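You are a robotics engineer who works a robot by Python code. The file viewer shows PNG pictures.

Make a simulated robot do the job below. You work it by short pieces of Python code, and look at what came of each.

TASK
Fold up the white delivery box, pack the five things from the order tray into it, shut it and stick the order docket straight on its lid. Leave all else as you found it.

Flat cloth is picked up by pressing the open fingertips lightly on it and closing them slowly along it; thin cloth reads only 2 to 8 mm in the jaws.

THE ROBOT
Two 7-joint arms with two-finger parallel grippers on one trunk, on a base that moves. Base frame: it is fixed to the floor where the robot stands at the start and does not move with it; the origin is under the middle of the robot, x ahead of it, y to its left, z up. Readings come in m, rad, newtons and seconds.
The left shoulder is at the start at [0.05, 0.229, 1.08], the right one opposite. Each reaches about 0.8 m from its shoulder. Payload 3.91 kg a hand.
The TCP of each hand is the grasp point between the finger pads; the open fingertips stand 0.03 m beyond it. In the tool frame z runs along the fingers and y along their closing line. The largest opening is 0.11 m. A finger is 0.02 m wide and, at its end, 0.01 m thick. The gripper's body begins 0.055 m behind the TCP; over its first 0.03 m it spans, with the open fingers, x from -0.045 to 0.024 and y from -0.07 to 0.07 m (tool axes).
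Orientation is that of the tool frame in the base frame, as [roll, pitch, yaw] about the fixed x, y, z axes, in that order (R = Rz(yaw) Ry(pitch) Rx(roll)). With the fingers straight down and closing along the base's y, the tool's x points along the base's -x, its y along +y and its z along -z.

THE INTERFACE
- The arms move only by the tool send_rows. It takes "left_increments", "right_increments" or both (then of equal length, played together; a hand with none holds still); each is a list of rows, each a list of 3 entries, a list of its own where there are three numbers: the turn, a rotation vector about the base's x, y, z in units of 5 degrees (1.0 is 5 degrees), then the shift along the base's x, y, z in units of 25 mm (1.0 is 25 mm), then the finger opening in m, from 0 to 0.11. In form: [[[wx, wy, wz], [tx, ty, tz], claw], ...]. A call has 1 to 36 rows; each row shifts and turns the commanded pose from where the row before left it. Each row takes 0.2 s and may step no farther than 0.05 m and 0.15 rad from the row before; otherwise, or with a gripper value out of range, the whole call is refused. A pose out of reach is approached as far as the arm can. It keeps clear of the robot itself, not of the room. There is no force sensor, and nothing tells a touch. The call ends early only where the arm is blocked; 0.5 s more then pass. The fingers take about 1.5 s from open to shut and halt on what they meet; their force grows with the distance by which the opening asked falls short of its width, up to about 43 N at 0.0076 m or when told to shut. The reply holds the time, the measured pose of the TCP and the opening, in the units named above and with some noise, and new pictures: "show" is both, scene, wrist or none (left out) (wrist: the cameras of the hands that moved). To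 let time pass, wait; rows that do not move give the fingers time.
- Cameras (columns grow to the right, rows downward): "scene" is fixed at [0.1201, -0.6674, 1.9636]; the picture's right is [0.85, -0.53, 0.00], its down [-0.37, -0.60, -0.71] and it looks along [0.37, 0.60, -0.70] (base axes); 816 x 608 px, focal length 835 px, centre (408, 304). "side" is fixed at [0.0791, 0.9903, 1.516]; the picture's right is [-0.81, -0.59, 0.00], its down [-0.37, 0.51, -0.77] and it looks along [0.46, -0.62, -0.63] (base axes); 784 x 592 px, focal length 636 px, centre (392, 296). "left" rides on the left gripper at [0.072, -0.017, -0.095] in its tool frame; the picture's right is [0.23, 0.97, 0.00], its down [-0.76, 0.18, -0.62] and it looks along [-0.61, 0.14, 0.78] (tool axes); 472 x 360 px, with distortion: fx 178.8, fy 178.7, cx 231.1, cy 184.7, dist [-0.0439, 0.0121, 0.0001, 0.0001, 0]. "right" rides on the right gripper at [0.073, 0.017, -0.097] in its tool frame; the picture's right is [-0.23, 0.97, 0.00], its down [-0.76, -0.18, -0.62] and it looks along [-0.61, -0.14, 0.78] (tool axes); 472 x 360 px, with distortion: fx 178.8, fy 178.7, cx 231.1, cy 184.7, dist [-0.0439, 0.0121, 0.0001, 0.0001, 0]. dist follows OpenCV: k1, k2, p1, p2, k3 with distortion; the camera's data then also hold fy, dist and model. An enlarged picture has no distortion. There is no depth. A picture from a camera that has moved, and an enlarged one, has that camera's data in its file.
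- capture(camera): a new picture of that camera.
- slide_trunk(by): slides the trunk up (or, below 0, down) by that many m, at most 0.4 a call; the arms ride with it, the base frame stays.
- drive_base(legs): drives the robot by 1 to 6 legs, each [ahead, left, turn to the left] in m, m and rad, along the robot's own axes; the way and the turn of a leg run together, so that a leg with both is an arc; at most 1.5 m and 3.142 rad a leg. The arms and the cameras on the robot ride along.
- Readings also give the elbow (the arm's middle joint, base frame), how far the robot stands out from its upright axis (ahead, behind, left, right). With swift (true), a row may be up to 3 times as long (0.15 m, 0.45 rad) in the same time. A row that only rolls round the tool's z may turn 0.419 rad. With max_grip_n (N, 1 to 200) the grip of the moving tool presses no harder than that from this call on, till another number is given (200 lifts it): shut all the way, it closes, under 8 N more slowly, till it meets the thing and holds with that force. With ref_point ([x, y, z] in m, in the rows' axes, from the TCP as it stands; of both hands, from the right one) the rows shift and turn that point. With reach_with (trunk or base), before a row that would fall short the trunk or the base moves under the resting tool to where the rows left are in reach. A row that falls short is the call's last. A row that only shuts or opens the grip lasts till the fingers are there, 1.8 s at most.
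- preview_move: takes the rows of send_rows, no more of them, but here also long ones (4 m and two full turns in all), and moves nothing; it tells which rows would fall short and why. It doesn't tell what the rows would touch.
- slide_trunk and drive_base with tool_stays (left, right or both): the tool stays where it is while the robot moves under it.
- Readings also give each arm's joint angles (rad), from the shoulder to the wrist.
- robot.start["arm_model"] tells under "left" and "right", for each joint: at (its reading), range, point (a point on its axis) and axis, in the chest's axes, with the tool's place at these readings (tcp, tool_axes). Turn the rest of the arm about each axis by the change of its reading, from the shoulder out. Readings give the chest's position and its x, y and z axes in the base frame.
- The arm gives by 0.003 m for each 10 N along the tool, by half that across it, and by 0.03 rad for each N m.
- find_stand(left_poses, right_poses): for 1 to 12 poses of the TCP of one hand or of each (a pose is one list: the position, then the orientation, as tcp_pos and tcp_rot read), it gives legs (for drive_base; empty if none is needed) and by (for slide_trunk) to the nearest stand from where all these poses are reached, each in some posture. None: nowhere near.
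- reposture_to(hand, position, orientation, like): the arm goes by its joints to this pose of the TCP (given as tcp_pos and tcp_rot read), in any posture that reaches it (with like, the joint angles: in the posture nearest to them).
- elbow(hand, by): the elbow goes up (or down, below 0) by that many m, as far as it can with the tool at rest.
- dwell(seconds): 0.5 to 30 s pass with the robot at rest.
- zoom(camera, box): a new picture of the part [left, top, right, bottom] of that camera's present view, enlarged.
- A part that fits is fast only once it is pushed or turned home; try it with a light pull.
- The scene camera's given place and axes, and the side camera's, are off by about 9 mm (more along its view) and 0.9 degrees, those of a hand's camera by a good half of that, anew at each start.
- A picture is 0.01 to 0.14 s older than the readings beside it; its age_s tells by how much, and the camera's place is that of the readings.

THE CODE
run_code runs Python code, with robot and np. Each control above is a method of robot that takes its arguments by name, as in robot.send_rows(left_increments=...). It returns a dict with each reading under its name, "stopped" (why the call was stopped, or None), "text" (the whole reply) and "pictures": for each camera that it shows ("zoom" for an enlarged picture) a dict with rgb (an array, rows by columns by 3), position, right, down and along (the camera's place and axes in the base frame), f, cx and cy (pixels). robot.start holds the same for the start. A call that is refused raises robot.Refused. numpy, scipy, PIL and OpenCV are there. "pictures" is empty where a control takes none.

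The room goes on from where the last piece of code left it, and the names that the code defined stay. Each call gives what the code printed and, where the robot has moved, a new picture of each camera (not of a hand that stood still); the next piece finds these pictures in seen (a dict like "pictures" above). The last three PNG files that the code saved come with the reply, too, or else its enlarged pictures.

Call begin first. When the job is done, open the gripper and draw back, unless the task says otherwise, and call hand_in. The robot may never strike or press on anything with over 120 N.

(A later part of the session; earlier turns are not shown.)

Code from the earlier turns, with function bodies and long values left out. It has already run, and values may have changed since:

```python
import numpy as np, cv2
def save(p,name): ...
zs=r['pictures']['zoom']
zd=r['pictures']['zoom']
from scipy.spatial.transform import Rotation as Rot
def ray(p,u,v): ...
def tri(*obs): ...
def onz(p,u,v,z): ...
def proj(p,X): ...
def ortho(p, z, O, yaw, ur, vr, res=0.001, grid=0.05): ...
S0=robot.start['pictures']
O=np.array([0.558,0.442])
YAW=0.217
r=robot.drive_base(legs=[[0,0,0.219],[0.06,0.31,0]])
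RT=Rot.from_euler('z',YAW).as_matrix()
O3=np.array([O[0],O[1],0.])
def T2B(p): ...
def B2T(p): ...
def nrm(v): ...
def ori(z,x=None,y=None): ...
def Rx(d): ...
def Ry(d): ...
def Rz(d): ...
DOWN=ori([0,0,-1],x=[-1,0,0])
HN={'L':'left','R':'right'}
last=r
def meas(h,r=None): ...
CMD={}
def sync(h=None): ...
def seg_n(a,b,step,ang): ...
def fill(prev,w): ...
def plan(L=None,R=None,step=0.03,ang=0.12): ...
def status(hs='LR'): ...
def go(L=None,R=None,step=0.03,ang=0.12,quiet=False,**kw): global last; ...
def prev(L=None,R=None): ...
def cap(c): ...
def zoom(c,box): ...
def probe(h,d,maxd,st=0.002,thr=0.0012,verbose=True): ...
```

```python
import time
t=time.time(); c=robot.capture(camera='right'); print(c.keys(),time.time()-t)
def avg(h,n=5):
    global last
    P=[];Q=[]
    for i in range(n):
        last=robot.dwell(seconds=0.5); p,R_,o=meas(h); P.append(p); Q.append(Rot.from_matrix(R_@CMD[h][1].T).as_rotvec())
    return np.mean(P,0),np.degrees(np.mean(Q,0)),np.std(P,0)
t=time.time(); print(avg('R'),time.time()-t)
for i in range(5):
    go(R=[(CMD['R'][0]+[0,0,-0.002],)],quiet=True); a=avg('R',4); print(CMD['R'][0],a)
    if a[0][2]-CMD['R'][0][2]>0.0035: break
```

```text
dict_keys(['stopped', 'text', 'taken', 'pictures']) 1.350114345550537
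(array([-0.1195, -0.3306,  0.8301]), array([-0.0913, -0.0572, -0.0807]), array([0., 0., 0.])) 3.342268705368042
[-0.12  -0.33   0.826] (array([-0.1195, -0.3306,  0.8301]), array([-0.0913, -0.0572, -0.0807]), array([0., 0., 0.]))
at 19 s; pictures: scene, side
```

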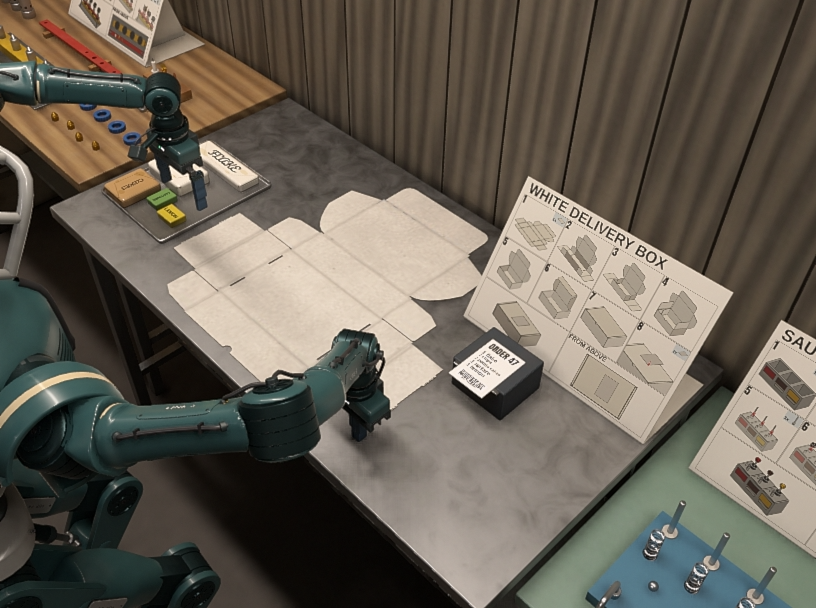

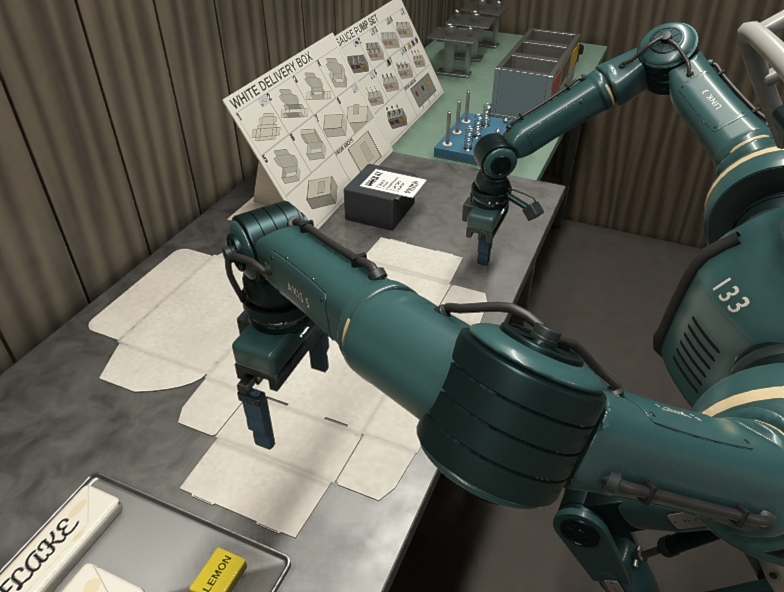

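```python
print(last['text'])
for i in range(6):
    go(R=[(CMD['R'][0]+[0,0,0.0015],)],quiet=True); print(CMD['R'][0],meas('R')[0], last['right_joint angles'])
go(R=[(CMD['R'][0]+[0,0,0.03],)]); print(last['text'])
```

```text
time: 19.2
left_tcp_pos: [0.4467, 0.664, 0.9987]
left_tcp_rot: [3.141, 0.003, -2.92]
left_opening: 0.1099
left_joint angles: [-0.887, 2.569, 0.831, 1.442, 2.18, -1.37, 0.592]
left_elbow: [0.1639, 0.7559, 1.2365]
right_tcp_pos: [0.5125, 0.0934, 0.8301]
right_tcp_rot: [-3.14, 0.001, -2.926]
right_opening: 0.0
right_joint angles: [-1.018, 2.257, 0.59, 1.721, 1.878, -1.019, 0.583]
right_elbow: [0.3186, -0.078, 1.1718]
trunk travel left (down, up): [-0.3, 0.203]
robot x, y, heading: [-0.0106, 0.3191, 0.219]
stands out: [0.568, 0.295, 0.46, 0.535]
chest position: [-0.0115, 0.321, 1.0791]
chest axes: [[0.9752, 0.2214, 0.0008], [-0.2214, 0.9752, -0.0004], [-0.0008, 0.0002, 1.0]]
[-0.12   -0.33    0.8275] [-0.1195 -0.3306  0.8301] [-1.016, 2.257, 0.588, 1.724, 1.878, -1.019, 0.586]
[-0.12  -0.33   0.829] [-0.1209 -0.3282  0.8295] [-1.016, 2.26, 0.59, 1.723, 1.88, -1.019, 0.586]
[-0.12   -0.33    0.8305] [-0.1197 -0.3305  0.8314] [-1.012, 2.257, 0.588, 1.726, 1.878, -1.021, 0.586]
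[-0.12  -0.33   0.832] [-0.1187 -0.3288  0.8317] [-1.009, 2.255, 0.588, 1.726, 1.88, -1.023, 0.586]
[-0.12   -0.33    0.8335] [-0.1213 -0.3298  0.8332] [-1.005, 2.255, 0.59, 1.726, 1.881, -1.028, 0.585]
[-0.12  -0.33   0.835] [-0.1205 -0.3297  0.8363] [-1.002, 2.253, 0.59, 1.728, 1.883, -1.03, 0.585]
R p [-0.121  -0.3296  0.8647] err mm [-1.   0.4 -0.3] deg [-0.1  0.1 -0.1] open 0.0000 q [-0.93  2.24  0.6   1.74  1.91 -1.1   0.57]
time: 22.9
left_tcp_pos: [0.4474, 0.6632, 0.9989]
left_tcp_rot: [3.141, 0.001, -2.918]
left_opening: 0.1099
left_joint angles: [-0.887, 2.569, 0.831, 1.442, 2.18, -1.37, 0.592]
left_elbow: [0.1639, 0.7559, 1.2365]
right_tcp_pos: [0.5108, 0.0941, 0.8647]
right_tcp_rot: [-3.14, -0.001, -2.926]
right_opening: 0.0
right_joint angles: [-0.929, 2.239, 0.599, 1.74, 1.913, -1.101, 0.572]
right_elbow: [0.3115, -0.084, 1.1869]
right joints allow a turn about the tool's z of: [2.618, -3.491]
trunk travel left (down, up): [-0.3, 0.203]
robot x, y, heading: [-0.0106, 0.3191, 0.219]
stands out: [0.569, 0.295, 0.459, 0.539]
chest position: [-0.0105, 0.3205, 1.0793]
chest axes: [[0.9752, 0.2214, -0.0003], [-0.2214, 0.9752, 0.0], [0.0003, 0.0, 1.0]]
at 23 s; pictures: scene, right, side
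```

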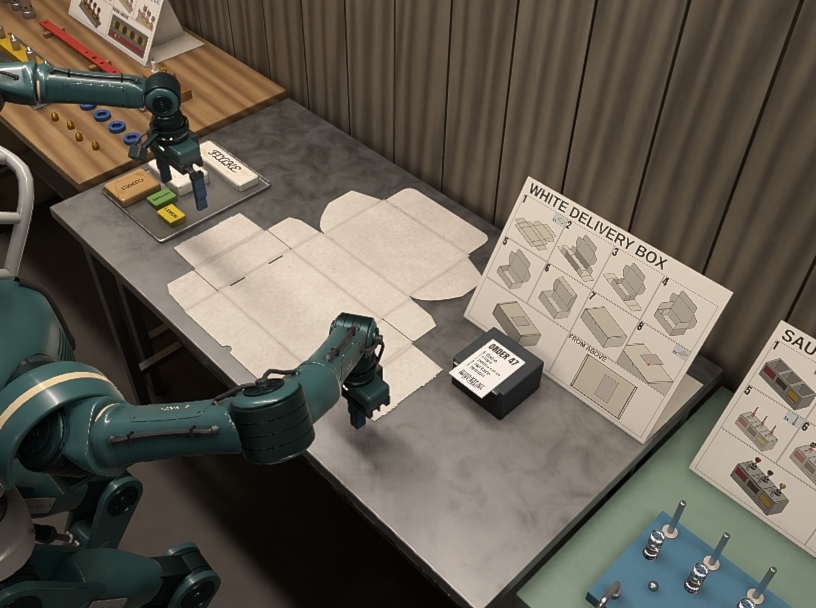

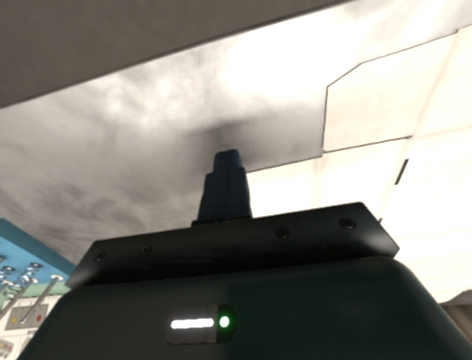

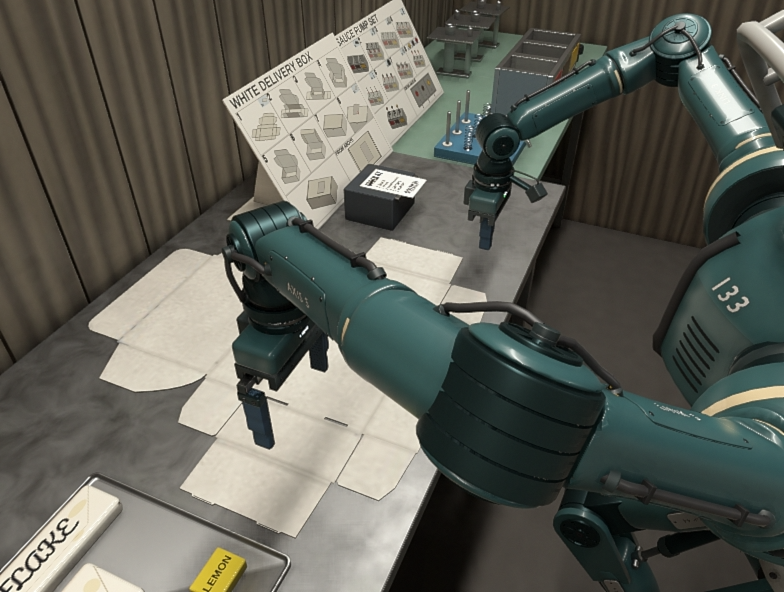

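```python
go(L=[([-0.16,0.30,0.98],DOWN,0.11)],R=[([-0.16,-0.30,0.98],DOWN,0.11)])
def drive(a,l=0,t=0,**kw):
    global last
    b0=np.array(last['chest position']); 
    last=robot.drive_base(legs=[[a,l,t]],**kw)
    if last['stopped']: print('STOPPED',last['stopped'])
    sync(); print('base T',B2T(list(last['robot x, y, heading'][:2])+[0]),last['robot x, y, heading'][2]-YAW)
drive(0.08)
status()
CAL=[]
def shot(h):
    p=cap(HN[h]); CAL.append((h,p,meas(h))); return p
for (pl,Rl) in [([0.0,0.17,0.93],DOWN),([0.05,0.2,0.98],Ry(-25)@DOWN),([0.0,0.2,0.93],Rz(-60)@DOWN),([-0.05,0.25,0.93],Rx(-25)@Rz(-90)@DOWN)]:
    M=np.diag([1,-1,1.])
    go(L=[(pl,Rl)],R=[(M@np.array(pl),M@Rl@M)])
    shot('L');shot('R')
save(np.vstack([np.hstack([CAL[i][1]['rgb'] for i in (0,2,4,6)]),np.hstack([CAL[i][1]['rgb'] for i in (1,3,5,7)])]),'a.png')
```

```text
L p [-0.1622  0.3001  0.9797] err mm [-2.2  0.1 -0.3] deg [-0.1 -0.1  0.4] open 0.1099 q [-0.67  2.21  0.71  1.89  2.02 -1.36  0.7 ]
R p [-0.1621 -0.2993  0.9826] err mm [-2.1  0.7  2.6] deg [-0.1 -0.1 -0.1] open 0.1073 q [-0.61  2.2   0.64  1.9   2.04 -1.35  0.67]
base T [-0.5014  0.002   0.    ] 0.008000000000000007
L p [-0.0805  0.3008  0.9793] err mm [0. 0. 0.] deg [0. 0. 0.] open 0.1099 q [-0.67  2.22  0.71  1.89  2.02 -1.36  0.69]
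R p [-0.0808 -0.2987  0.9809] err mm [0. 0. 0.] deg [0. 0. 0.] open 0.1103 q [-0.61  2.21  0.64  1.9   2.04 -1.35  0.66]
L p [-0.003   0.1751  0.9333] err mm [-3.   5.1  3.3] deg [-0.  -0.2  0.1] open 0.1099 q [-1.15  2.56  1.1   1.59  1.92 -1.35  0.88]
R p [ 0.001  -0.1721  0.9309] err mm [ 1.  -2.1  0.9] deg [-0.1  0.  -0.2] open 0.1103 q [-1.1   2.56  1.01  1.59  1.97 -1.3   0.85]
L p [0.0482 0.2066 0.9839] err mm [-1.8  6.6  3.9] deg [0.2 0.1 0.1] open 0.1099 q [-1.03  2.44  1.08  1.72  1.59 -1.14  0.99]
R p [ 0.0508 -0.2001  0.9802] err mm [ 0.8 -0.1  0.2] deg [ 0.1 -0.1 -0.1] open 0.1103 q [-0.95  2.45  0.96  1.72  1.65 -1.07  0.98]
L p [-0.0025  0.2042  0.9323] err mm [-2.5  4.2  2.3] deg [-0.1 -0.3 -0.3] open 0.1099 q [-1.11  2.5   1.04  1.61  1.94 -1.32 -0.23]
R p [ 0.0001 -0.2004  0.9319] err mm [ 0.1 -0.4  1.9] deg [0.1 0.2 0.3] open 0.1103 q [-1.13  2.48  1.06  1.6   1.92 -1.36 -0.24]
L p [-0.0528  0.2535  0.9312] err mm [-2.8  3.5  1.2] deg [-0.2 -0.3  0.1] open 0.1099 q [-0.93  2.14  0.81  1.8   2.26 -1.07 -1.1 ]
R p [-0.0507 -0.2523  0.9304] err mm [-0.7 -2.3  0.4] deg [-0.2 -0.3  0. ] open 0.1103 q [-0.93  2.11  0.81  1.79  2.24 -1.1  -1.11]
at 33 s; pictures: scene, right, left, side, a.png
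```

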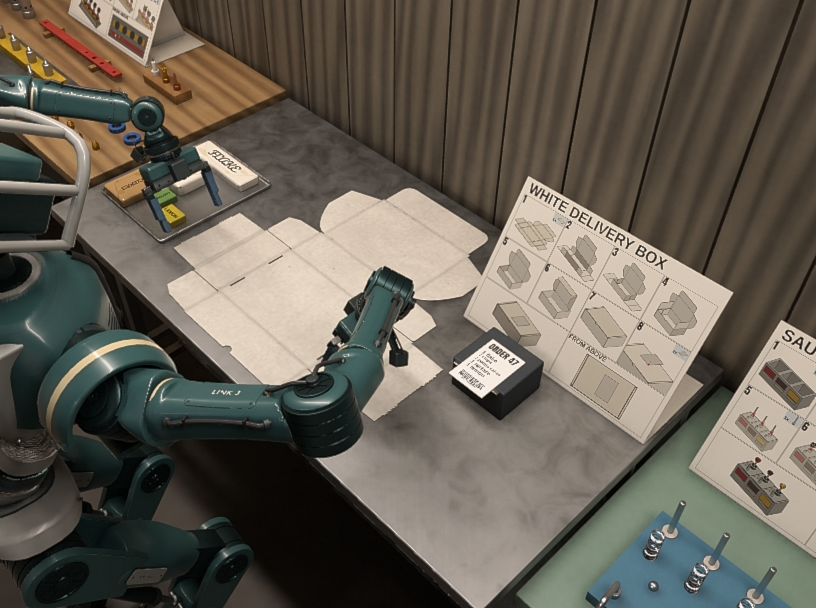

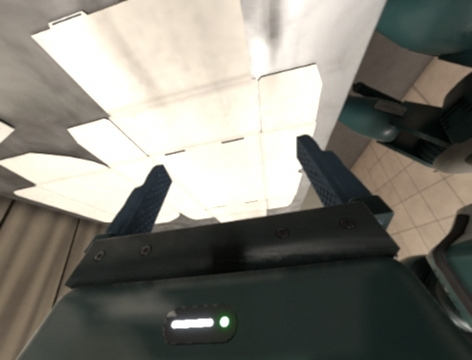

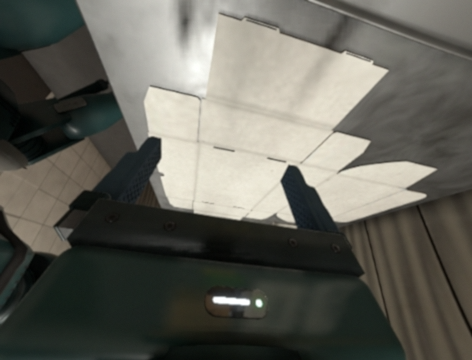

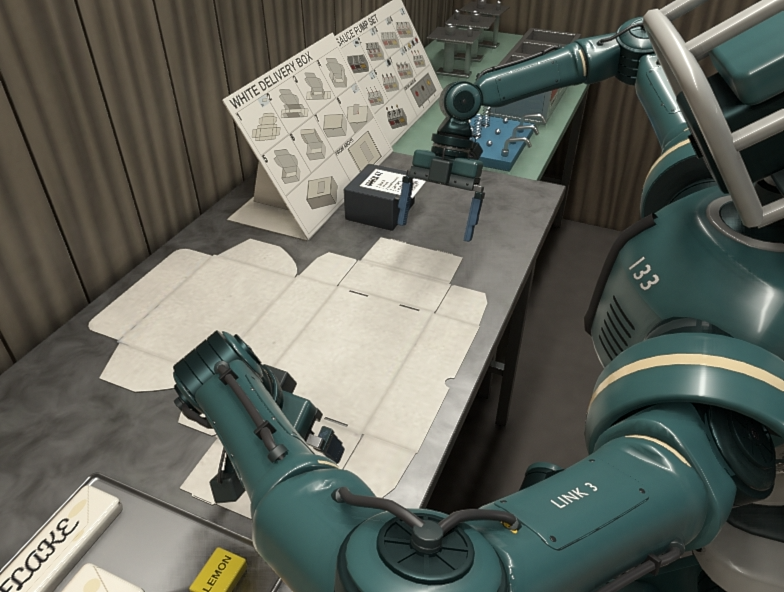

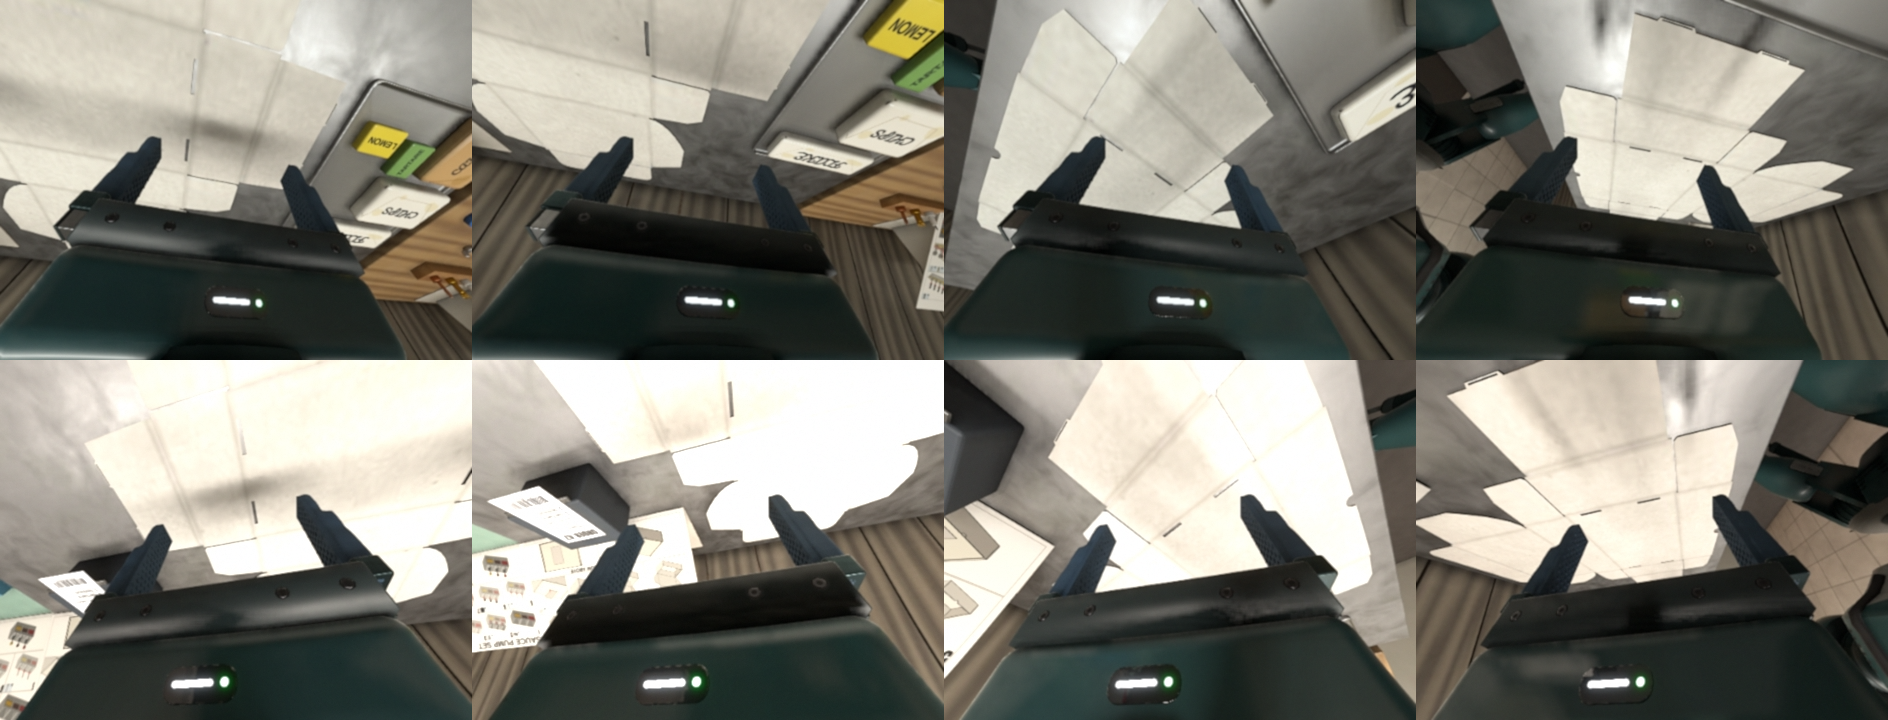

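```python
ZT=0.800; ZC=0.8015
save(ortho(zs,ZC,O,YAW,(-0.2,0.45),(-0.34,0.34),res=0.0005,grid=0.05),'a.png')
save(ortho(zd,ZC,O,YAW,(-0.2,0.45),(-0.34,0.34),res=0.0005,grid=0.05),'b.png')
```

```text
at 33 s; pictures: a.png, b.png
```

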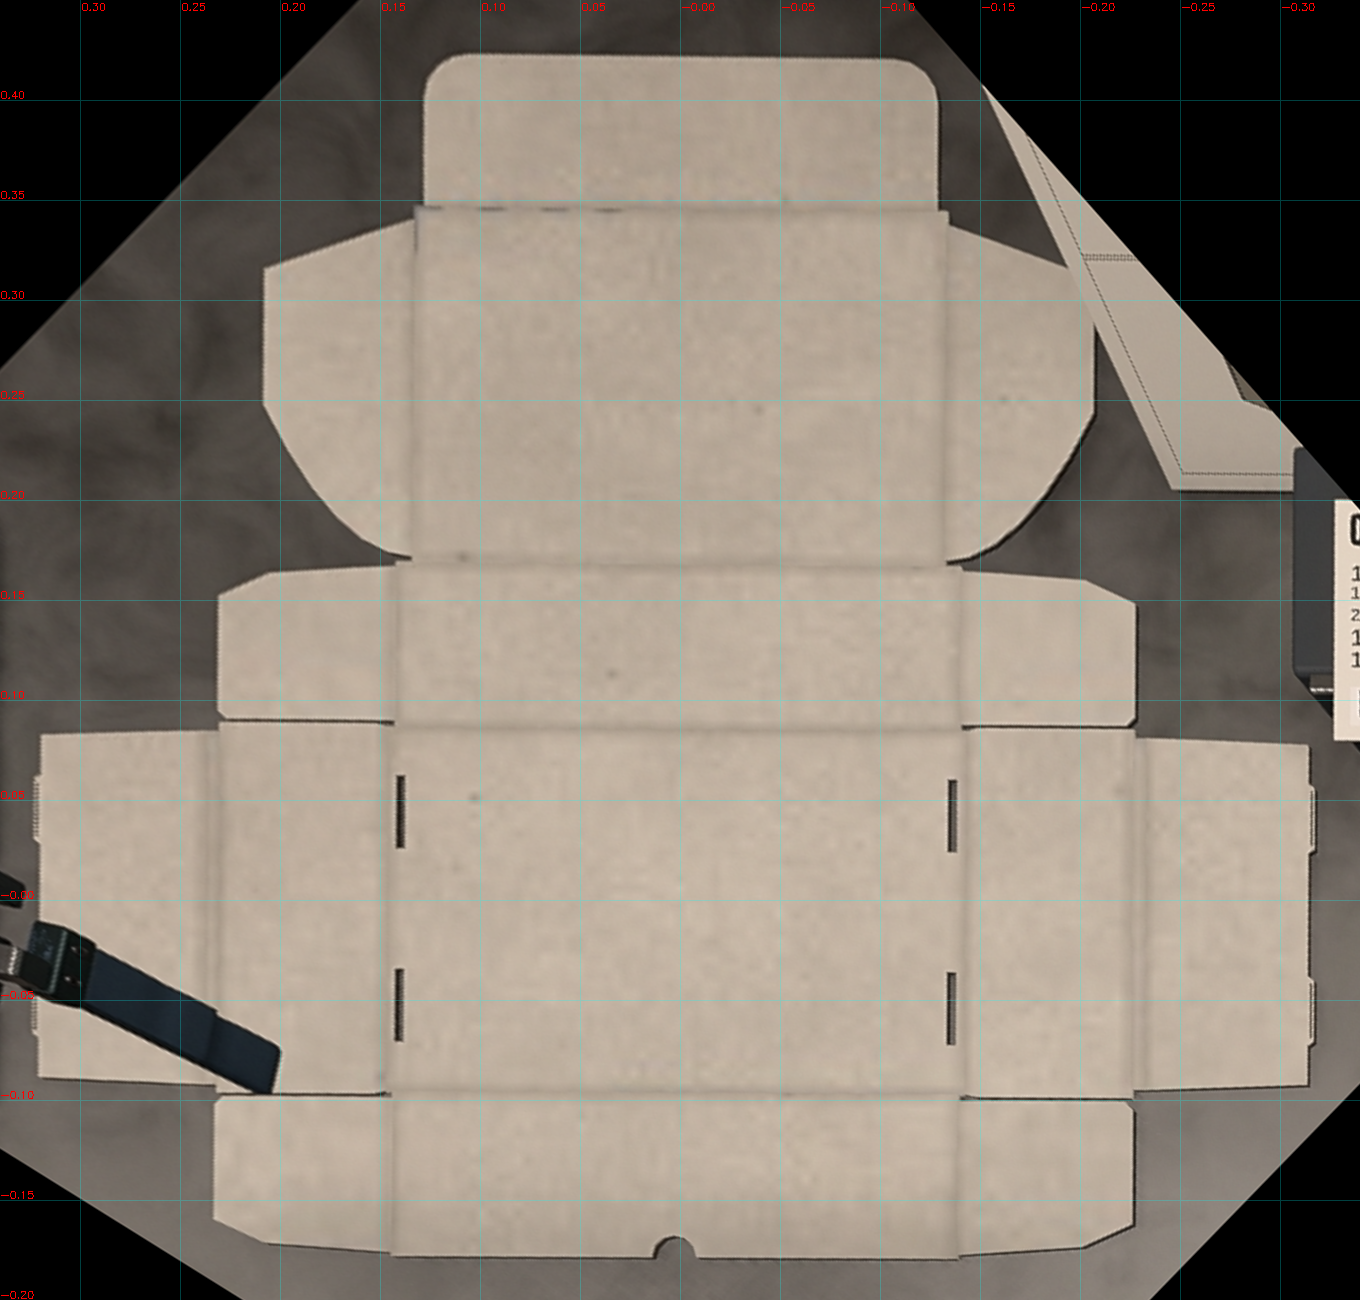

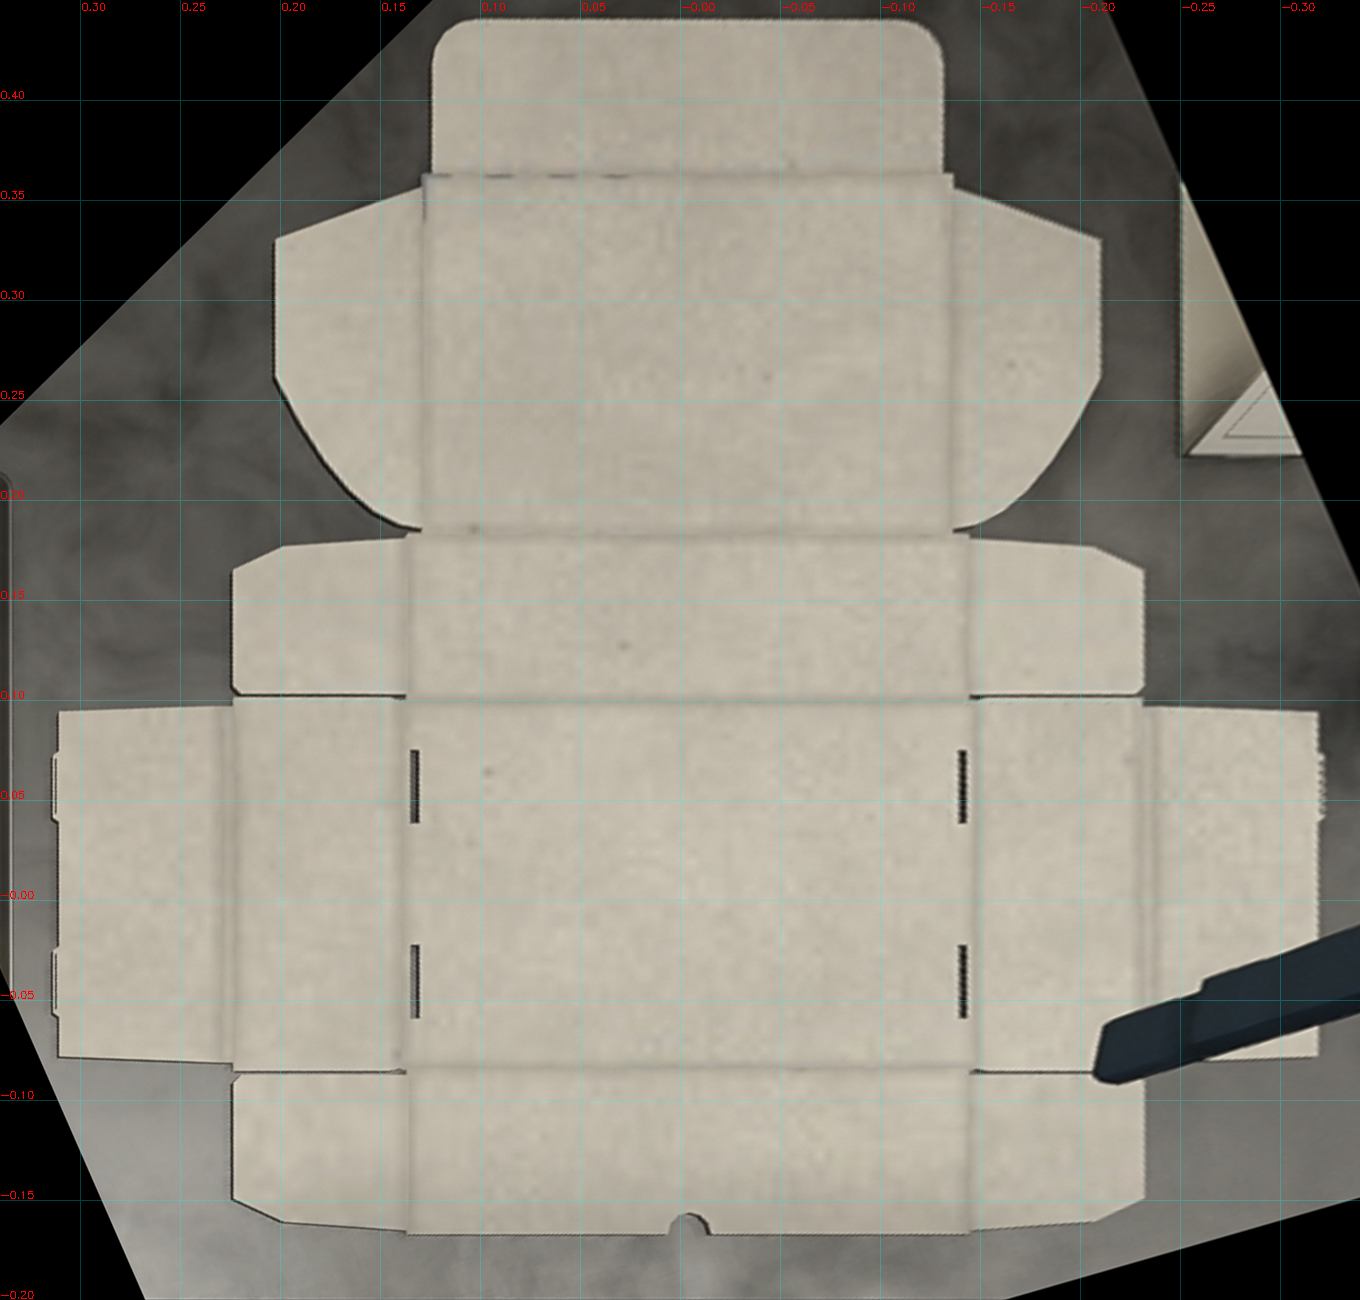

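```python
from scipy.optimize import least_squares
from scipy.ndimage import map_coordinates, gaussian_filter
half=[(-174,11),(-174,140),(-173,141),(-169,204),(-157.5,228.6),(-99,228.6),None,(-89.5,230),(-86,316),(-67,316),None,(-29,316),(29,316),None,(67,316),(86,316),(89.5,230),None,(99,228.6),(157.5,228.6),(169,204),(173,145),None,(252.5,207),(321.5,207),(347,134),None,(356,128),(405,128),None,(430,105),(430,0)]
SEG=[]
for sg in (1,-1):
    for a,b in zip(half[:-1],half[1:]):
        if a is None or b is None: continue
        a=np.array([a[0],sg*a[1]])/1000;b=np.array([b[0],sg*b[1]])/1000
        L_=np.linalg.norm(b-a)
        if L_<0.01: continue
        d=(b-a)/L_; n=np.array([-d[1],d[0]])*sg
        for t in np.arange(0.004,L_-0.003,0.005): SEG.append(np.r_[a+d*t,n])
SEG=np.array(SEG)
def camfix(p,c):
    # c: 6 numbers: shift and turn in the camera's own axes
    Rm=np.stack([p['right'],p['down'],p['along']],1).astype(float)
    u,s,vt=np.linalg.svd(Rm); Rm=u@vt
    q=dict(p); q['position']=np.array(p['position'])+Rm@c[:3]; R2=Rm@Rot.from_rotvec(c[3:]).as_matrix()
    q['right'],q['down'],q['along']=R2[:,0],R2[:,1],R2[:,2]; return q
IM=[('scene',zs),('side',zd)]+[(HN[h],p) for h,p,_ in CAL]+[('left',seen['left']),('left',S0['left'])][1:]
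CI={'scene':0,'side':1,'left':2,'right':3}
def bl(x,P,z=ZC):
    c,s=np.cos(x[2]),np.sin(x[2]); P=P*(1+x[3])
    return T2B(np.stack([x[0]+c*P[:,0]-s*P[:,1],x[1]+s*P[:,0]+c*P[:,1],np.full(len(P),z)],1))
def masks(name):
    m=np.ones((360,472),np.uint8)
    if name=='left': cv2.fillPoly(m,[np.array([(0,300),(50,215),(80,185),(150,130),(168,135),(165,195),(278,205),(275,160),(300,160),(350,225),(472,330),(472,360),(0,360)])],0)
    else: cv2.fillPoly(m,[np.array([(0,330),(85,235),(150,158),(178,160),(165,220),(310,200),(290,130),(315,130),(400,200),(472,310),(472,360),(0,360)])],0)
    return m
MS={k:masks(k) for k in ('left','right')}
def find(x,rng):
    obs=[]
    for name,p in IM:
        q=camfix(p,x[4+6*CI[name]:10+6*CI[name]]); g=gaussian_filter(p['rgb'].astype(float).mean(2),0.7)
        X=bl(x,SEG[:,:2]); tang=np.stack([-SEG[:,3],SEG[:,2]],1)
        a=proj(q,X); b=proj(q,bl(x,SEG[:,:2]+0.001*SEG[:,2:])); t=proj(q,bl(x,SEG[:,:2]+0.001*tang))-a
        t/=np.linalg.norm(t,axis=1)[:,None]; n=np.stack([-t[:,1],t[:,0]],1); n*=np.sign(((b-a)*n).sum(1))[:,None]
        rr=rng*(3 if name in('scene','side') else 1); s=np.arange(-rr,rr+.01,0.25); ob=[]
        front=((X-q['position'])@q['along'])/np.linalg.norm(X-q['position'],axis=1)>0.5
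        for i in range(len(a)):
            if not front[i] or not(8<a[i,0]<g.shape[1]-8 and 8<a[i,1]<g.shape[0]-8): continue
            if name in MS and not MS[name][int(a[i,1]),int(a[i,0])]: continue
            pr=map_coordinates(g,[a[i,1]+s*n[i,1],a[i,0]+s*n[i,0]],order=1,mode='nearest'); gr=-np.gradient(pr,0.25); j=np.argmax(gr)
            if gr[j]<14 or j in(0,len(s)-1): continue
            ob.append((i,*(a[i]+s[j]*n[i]),*n[i]))
        obs.append(np.array(ob))
    return obs
sig=np.r_[1,1,1,0.01,np.tile([.005,.005,.008,.009,.009,.009],2),np.tile([.003,.003,.004,.005,.005,.005],2)]
def res(x,obs):
    out=[]
    for (name,p),ob in zip(IM,obs):
        q=camfix(p,x[4+6*CI[name]:10+6*CI[name]]); a=proj(q,bl(x,SEG[ob[:,0].astype(int),:2]))
        out.append(((a-ob[:,1:3])*ob[:,3:5]).sum(1)/(1.5 if name in('scene','side') else 1.0))
    return np.r_[np.concatenate(out),3*x/sig]
x=np.zeros(28)
for rng in (9,7,5,3,2.5,2):
    obs=find(x,rng); s_=least_squares(res,x,args=(obs,),loss='soft_l1' if rng>4 else 'cauchy',x_scale=sig.clip(0,0.01)); x=s_.x
    print(rng,[len(o) for o in obs],np.median(np.abs(s_.fun)))
print(x[:4]); print(x[4:].reshape(4,6))
ims=[]
for (name,p),ob in zip(IM,obs):
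    q=camfix(p,x[4+6*CI[name]:10+6*CI[name]]); a=proj(q,bl(x,SEG[ob[:,0].astype(int),:2])); e=((a-ob[:,1:3])*ob[:,3:5]).sum(1); print(name,np.round([e.mean(),e.std()],2))
```

```text
9 [363, 361, 35, 56, 101, 135, 78, 72, 92, 185, 84] 0.3625768368875686
7 [367, 366, 38, 57, 99, 149, 94, 104, 89, 191, 86] 0.3376059045735349
5 [367, 366, 39, 57, 93, 149, 87, 106, 88, 191, 86] 0.33666000344835334
3 [367, 366, 28, 56, 76, 149, 86, 106, 87, 191, 50] 0.2841969244252097
2.5 [365, 366, 24, 57, 60, 149, 85, 107, 85, 191, 28] 0.3092916791919395
2 [363, 366, 21, 56, 52, 149, 76, 107, 84, 191, 27] 0.2700299239620937
[ 0.004   0.0007 -0.0034  0.0341]
[[ 0.0035 -0.0102 -0.0609 -0.0031  0.0072 -0.006 ]
 [-0.0045  0.0059 -0.0393  0.0044  0.008   0.0004]
 [-0.0035  0.0095 -0.0154  0.0176  0.0118  0.0204]
 [ 0.0059  0.0025 -0.0102  0.001  -0.0017 -0.0012]]
scene [0.07 0.55]
side [0.04 0.53]
left [-0.65  0.43]
right [-0.18  0.91]
left [-0.12  1.  ]
right [0.09 0.39]
left [0.31 0.53]
right [-0.13  0.45]
left [0.14 0.74]
right [-0.02  0.44]
left [-0.32  0.91]
at 33 s; pictures: none, as the robot has not moved
```

```python
def ovl(x,idx,sc=2):
    out=[]
    for k in idx:
        name,p=IM[k]; ob=obs[k]
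        q=camfix(p,x[4+6*CI[name]:10+6*CI[name]]); X=bl(x,SEG[:,:2]); a=proj(q,X)
        im=cv2.resize(p['rgb'],None,fx=sc,fy=sc,interpolation=cv2.INTER_CUBIC)
        front=((X-q['position'])@q['along'])/np.linalg.norm(X-q['position'],axis=1)>0.45
        for u in a[front]: cv2.circle(im,tuple(np.int32(np.round((u+.5)*sc-.5))),1,(255,0,0),-1)
        for u in ob[:,1:3]: cv2.circle(im,tuple(np.int32(np.round((u+.5)*sc-.5))),1,(0,160,255),-1)
        out.append(im[:520])
    return np.vstack([np.hstack(out[:2]),np.hstack(out[2:])])
save(ovl(x,[2,4,8,10]),'a.png'); save(ovl(np.zeros(28),[2,4,8,10]),'b.png'); save(ovl(np.zeros(28),[3,5,7,9]),'c.png')
```

```text
at 33 s; pictures: a.png, b.png, c.png
```

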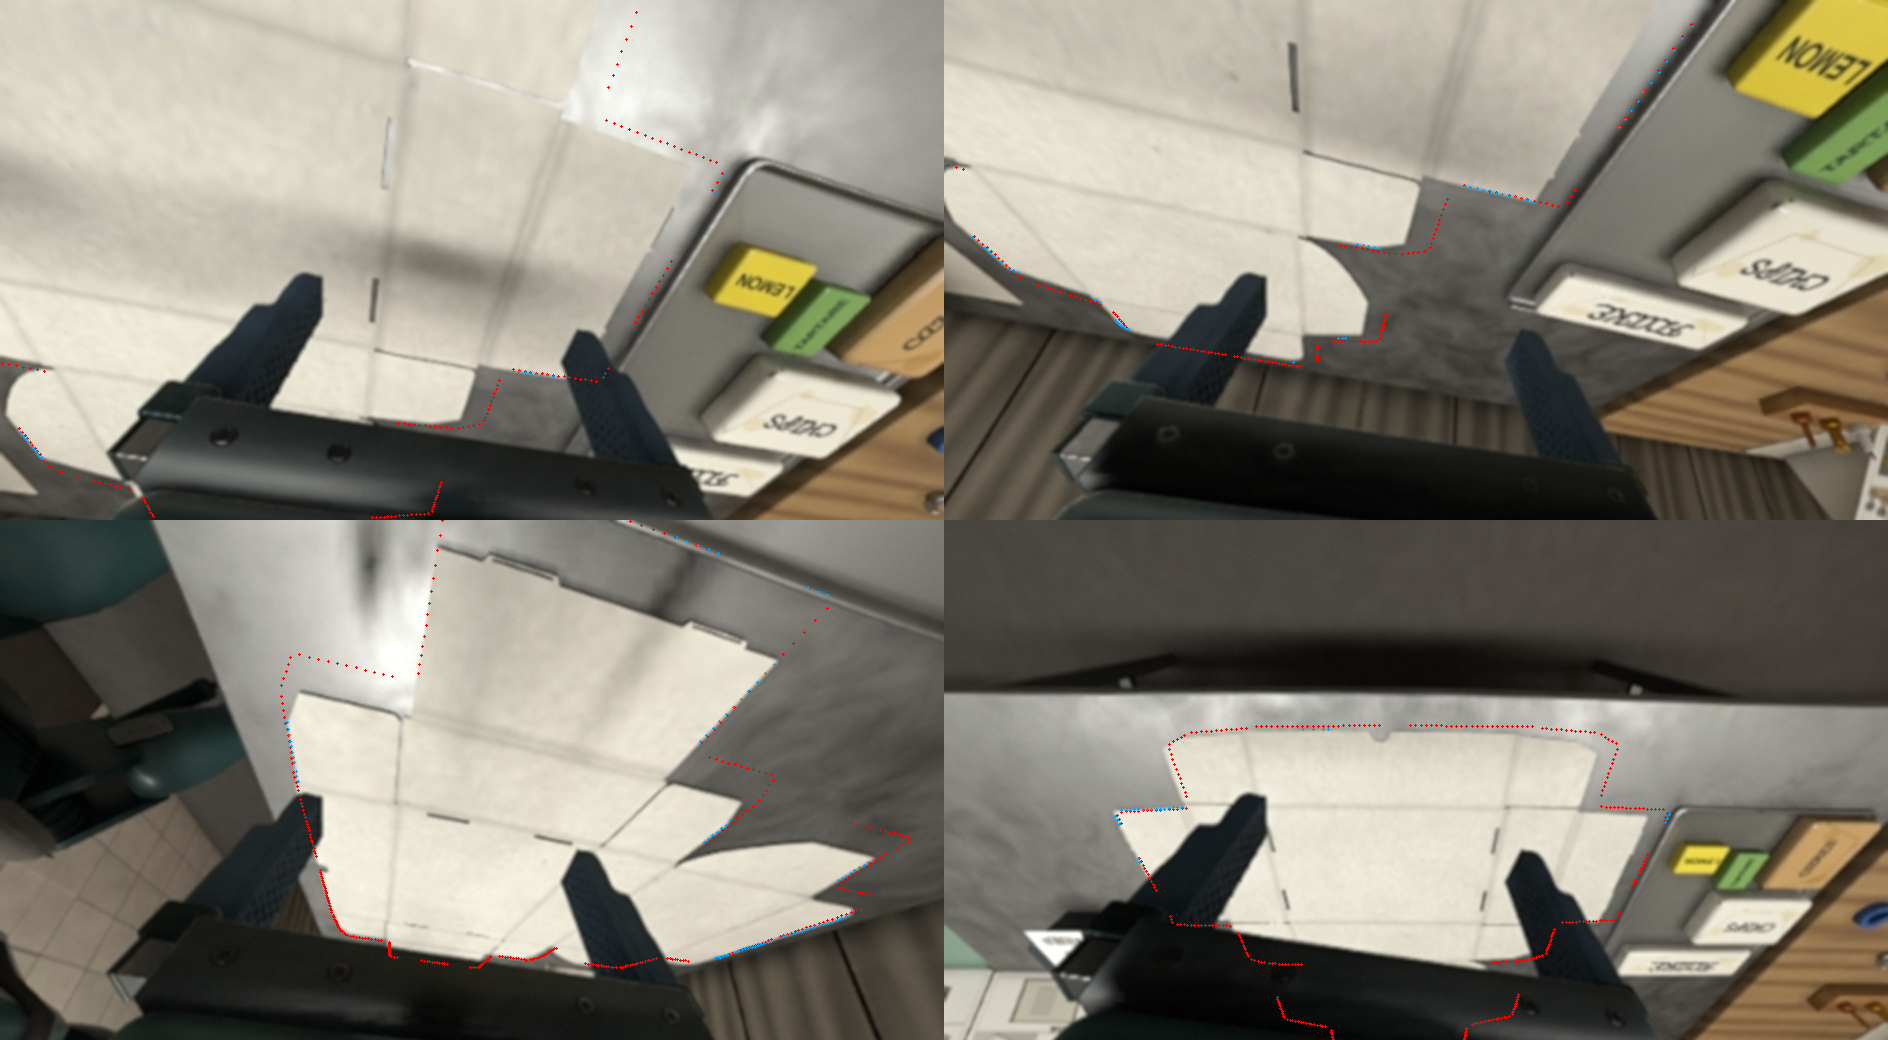

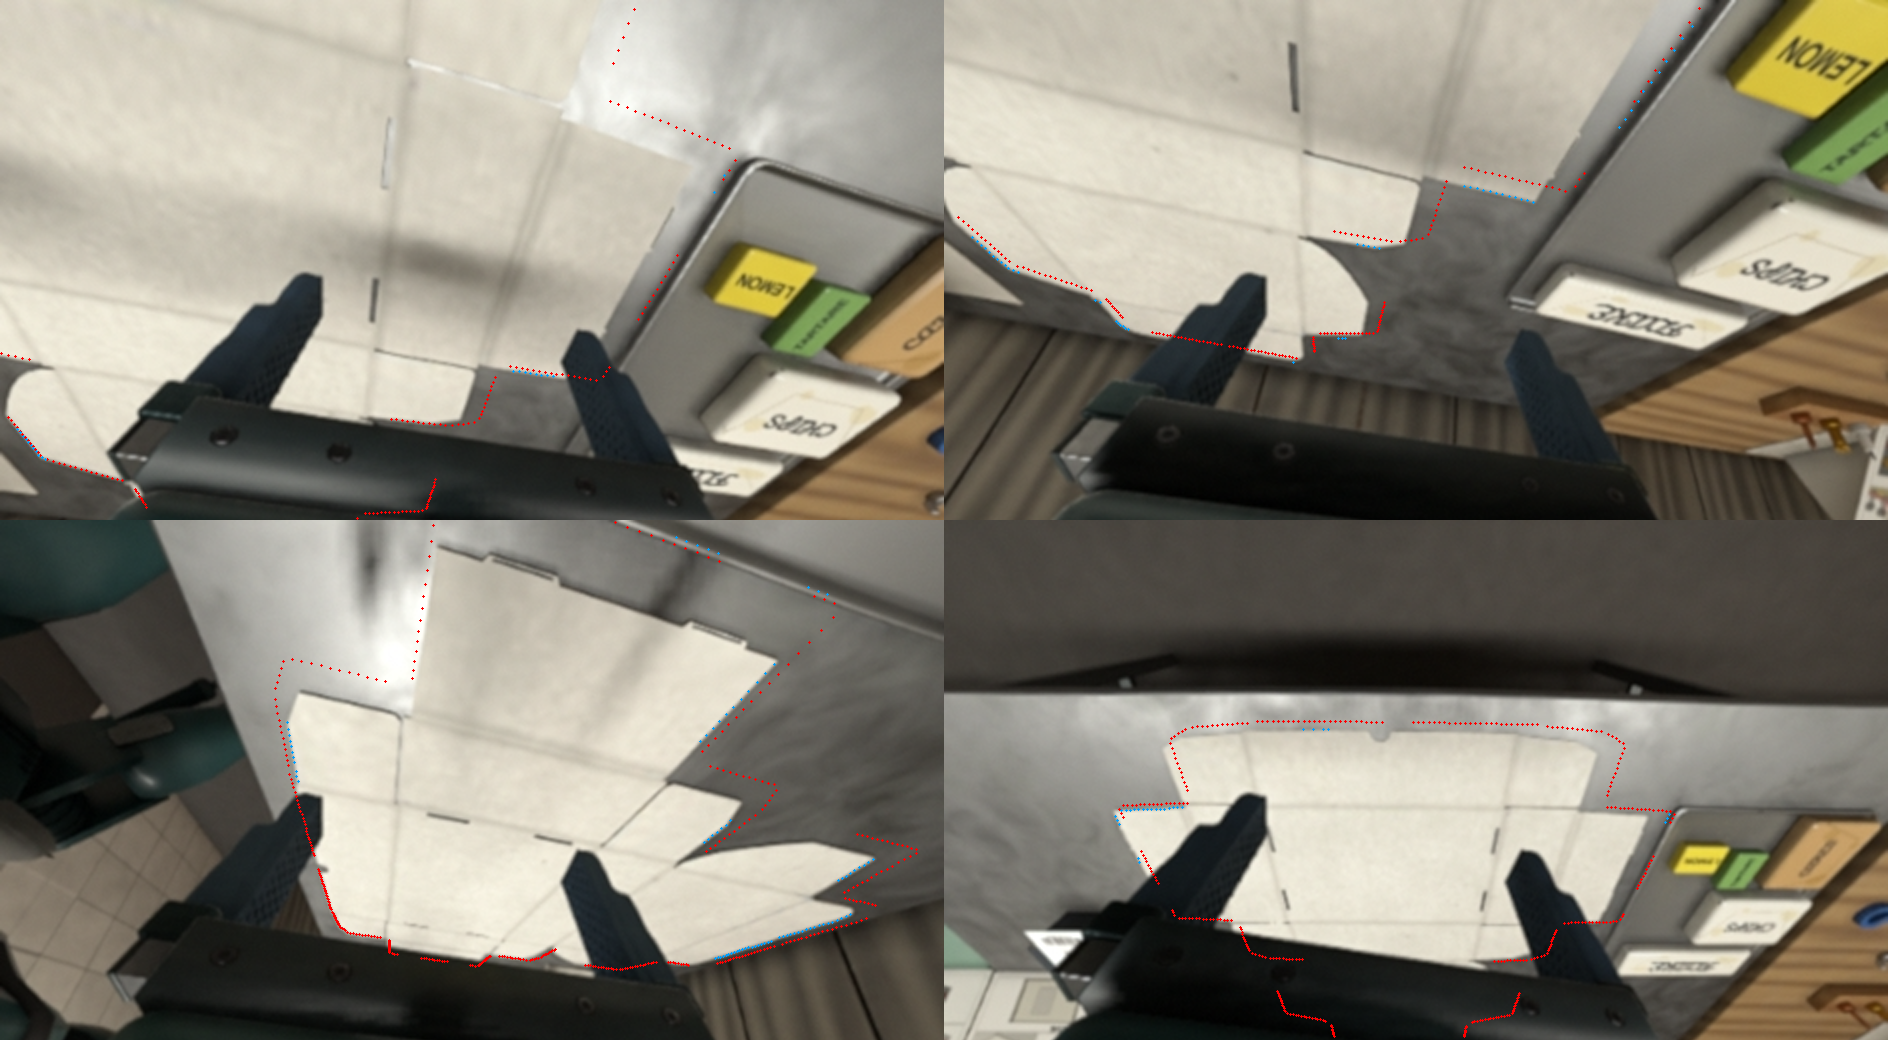

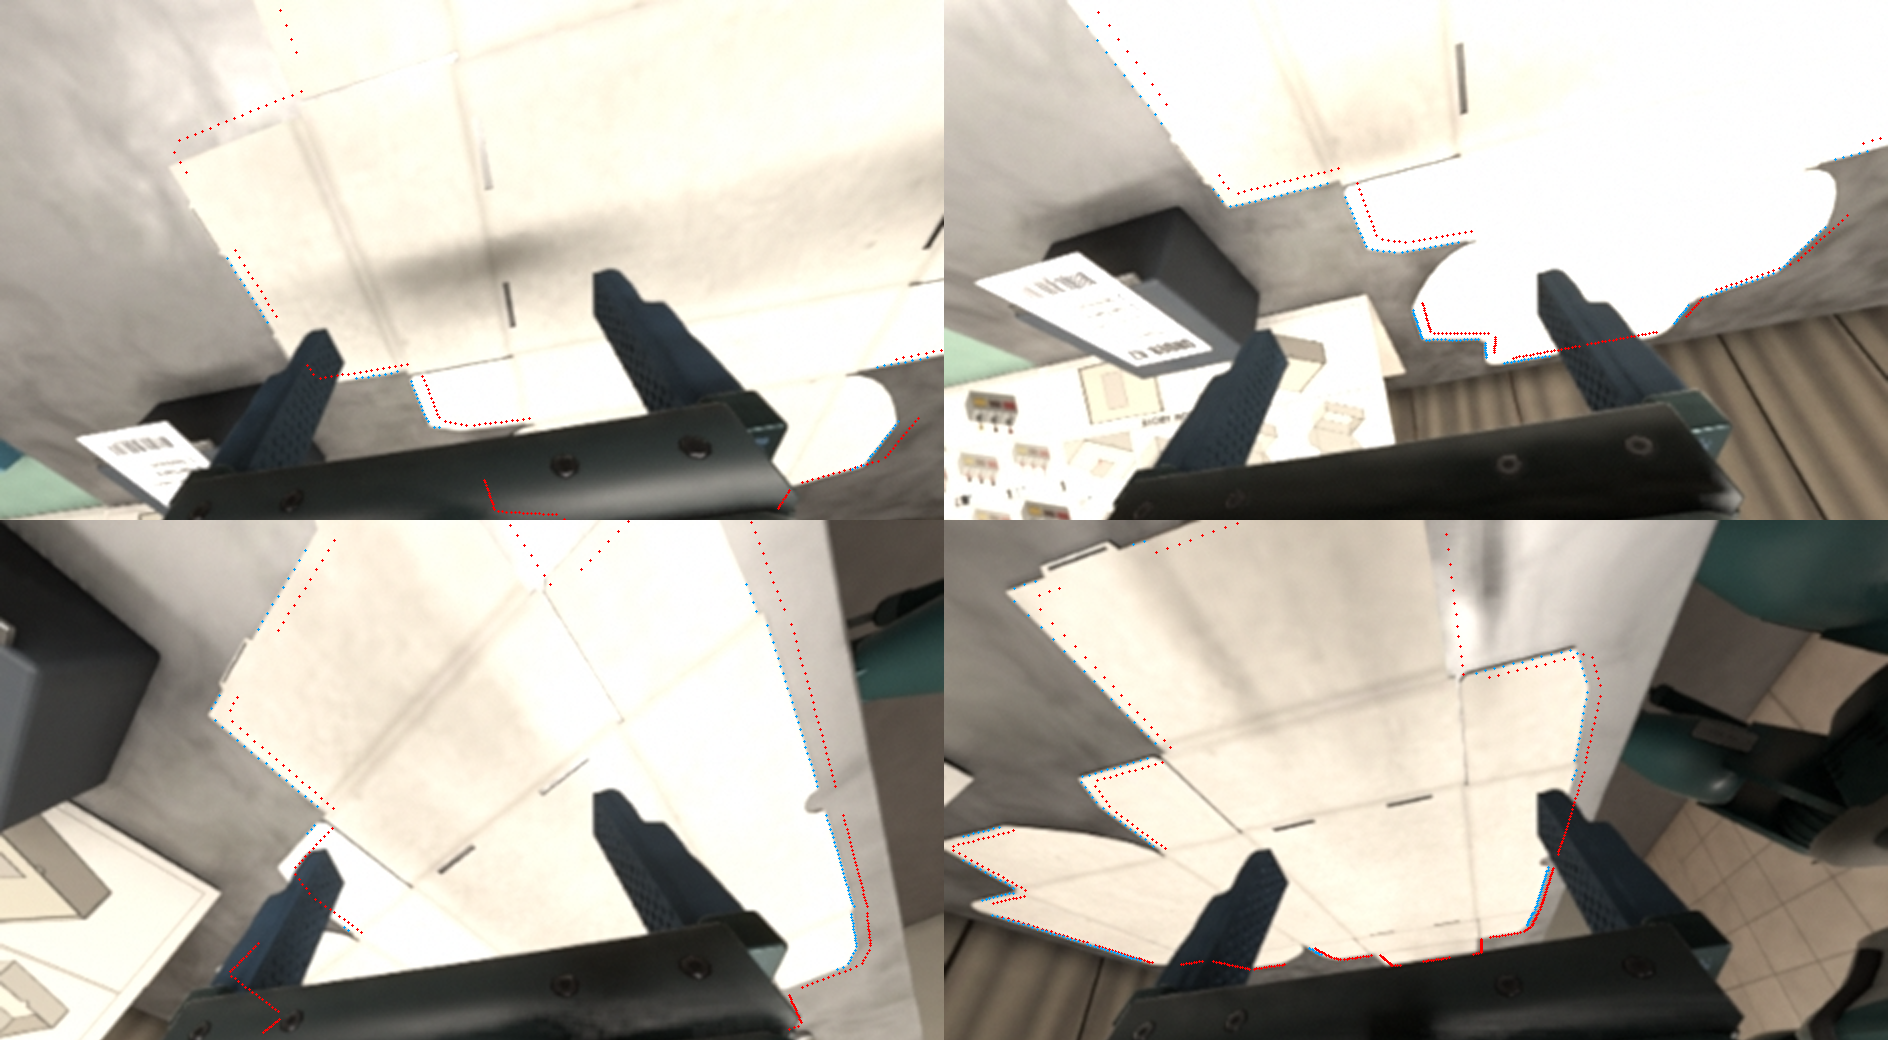

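```python
x=np.zeros(28); x[:4]=[0.005,-0.014,0,-0.025]
IMall=list(IM)
# fixed cameras first, on their own
x[4+2]=0.03; x[10+2]=0.02
sig[3]=0.05
for it,rng in enumerate((8,8,6,5,3,2.5,2)):
    obs=find(x,rng); s_=least_squares(res,x,args=(obs,),loss='soft_l1' if rng>4 else 'cauchy',x_scale=sig.clip(0,0.01)); x=s_.x
    print(rng,[len(o) for o in obs],np.median(np.abs(s_.fun)))
print(x[:4]); print(x[4:].reshape(4,6))
for (name,p),ob in zip(IM,obs):
    q=camfix(p,x[4+6*CI[name]:10+6*CI[name]]); a=proj(q,bl(x,SEG[ob[:,0].astype(int),:2])); e=((a-ob[:,1:3])*ob[:,3:5]).sum(1); print(name,np.round([e.mean(),e.std()],2))
save(ovl(x,[2,4,8,10]),'a.png'); save(ovl(x,[3,5,7,9]),'c.png')
```

```text
8 [360, 364, 43, 59, 115, 148, 115, 107, 168, 194, 119] 0.3371402699283674
8 [366, 366, 48, 57, 129, 149, 117, 105, 165, 190, 122] 0.3002777993752346
6 [367, 366, 47, 56, 128, 149, 117, 105, 165, 190, 122] 0.31182973884397347
5 [367, 366, 47, 56, 128, 149, 117, 105, 165, 189, 122] 0.31898407075508084
3 [367, 366, 47, 56, 128, 149, 117, 105, 165, 190, 122] 0.2931424750999886
2.5 [365, 366, 47, 57, 128, 149, 117, 105, 165, 187, 122] 0.27662640184590326
2 [363, 366, 47, 57, 128, 149, 117, 106, 165, 181, 122] 0.280405602832948
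[ 0.0042 -0.0107  0.0002 -0.0038]
[[ 0.0083 -0.0043 -0.0029 -0.0028  0.0044 -0.0085]
 [ 0.0001  0.002   0.0074  0.0042  0.0054 -0.0019]
 [ 0.0048 -0.0009 -0.0135 -0.003   0.0076  0.0025]
 [ 0.0015 -0.0024 -0.0037  0.0015  0.0002 -0.0034]]
scene [0.08 0.55]
side [0.04 0.53]
left [-0.05  0.84]
right [0.49 0.37]
left [-0.22  0.37]
right [-0.08  0.37]
left [-0.1   0.61]
right [-0.29  0.55]
left [-0.06  0.48]
right [0.12 0.43]
left [-0.19  0.56]
at 33 s; pictures: a.png, c.png
```

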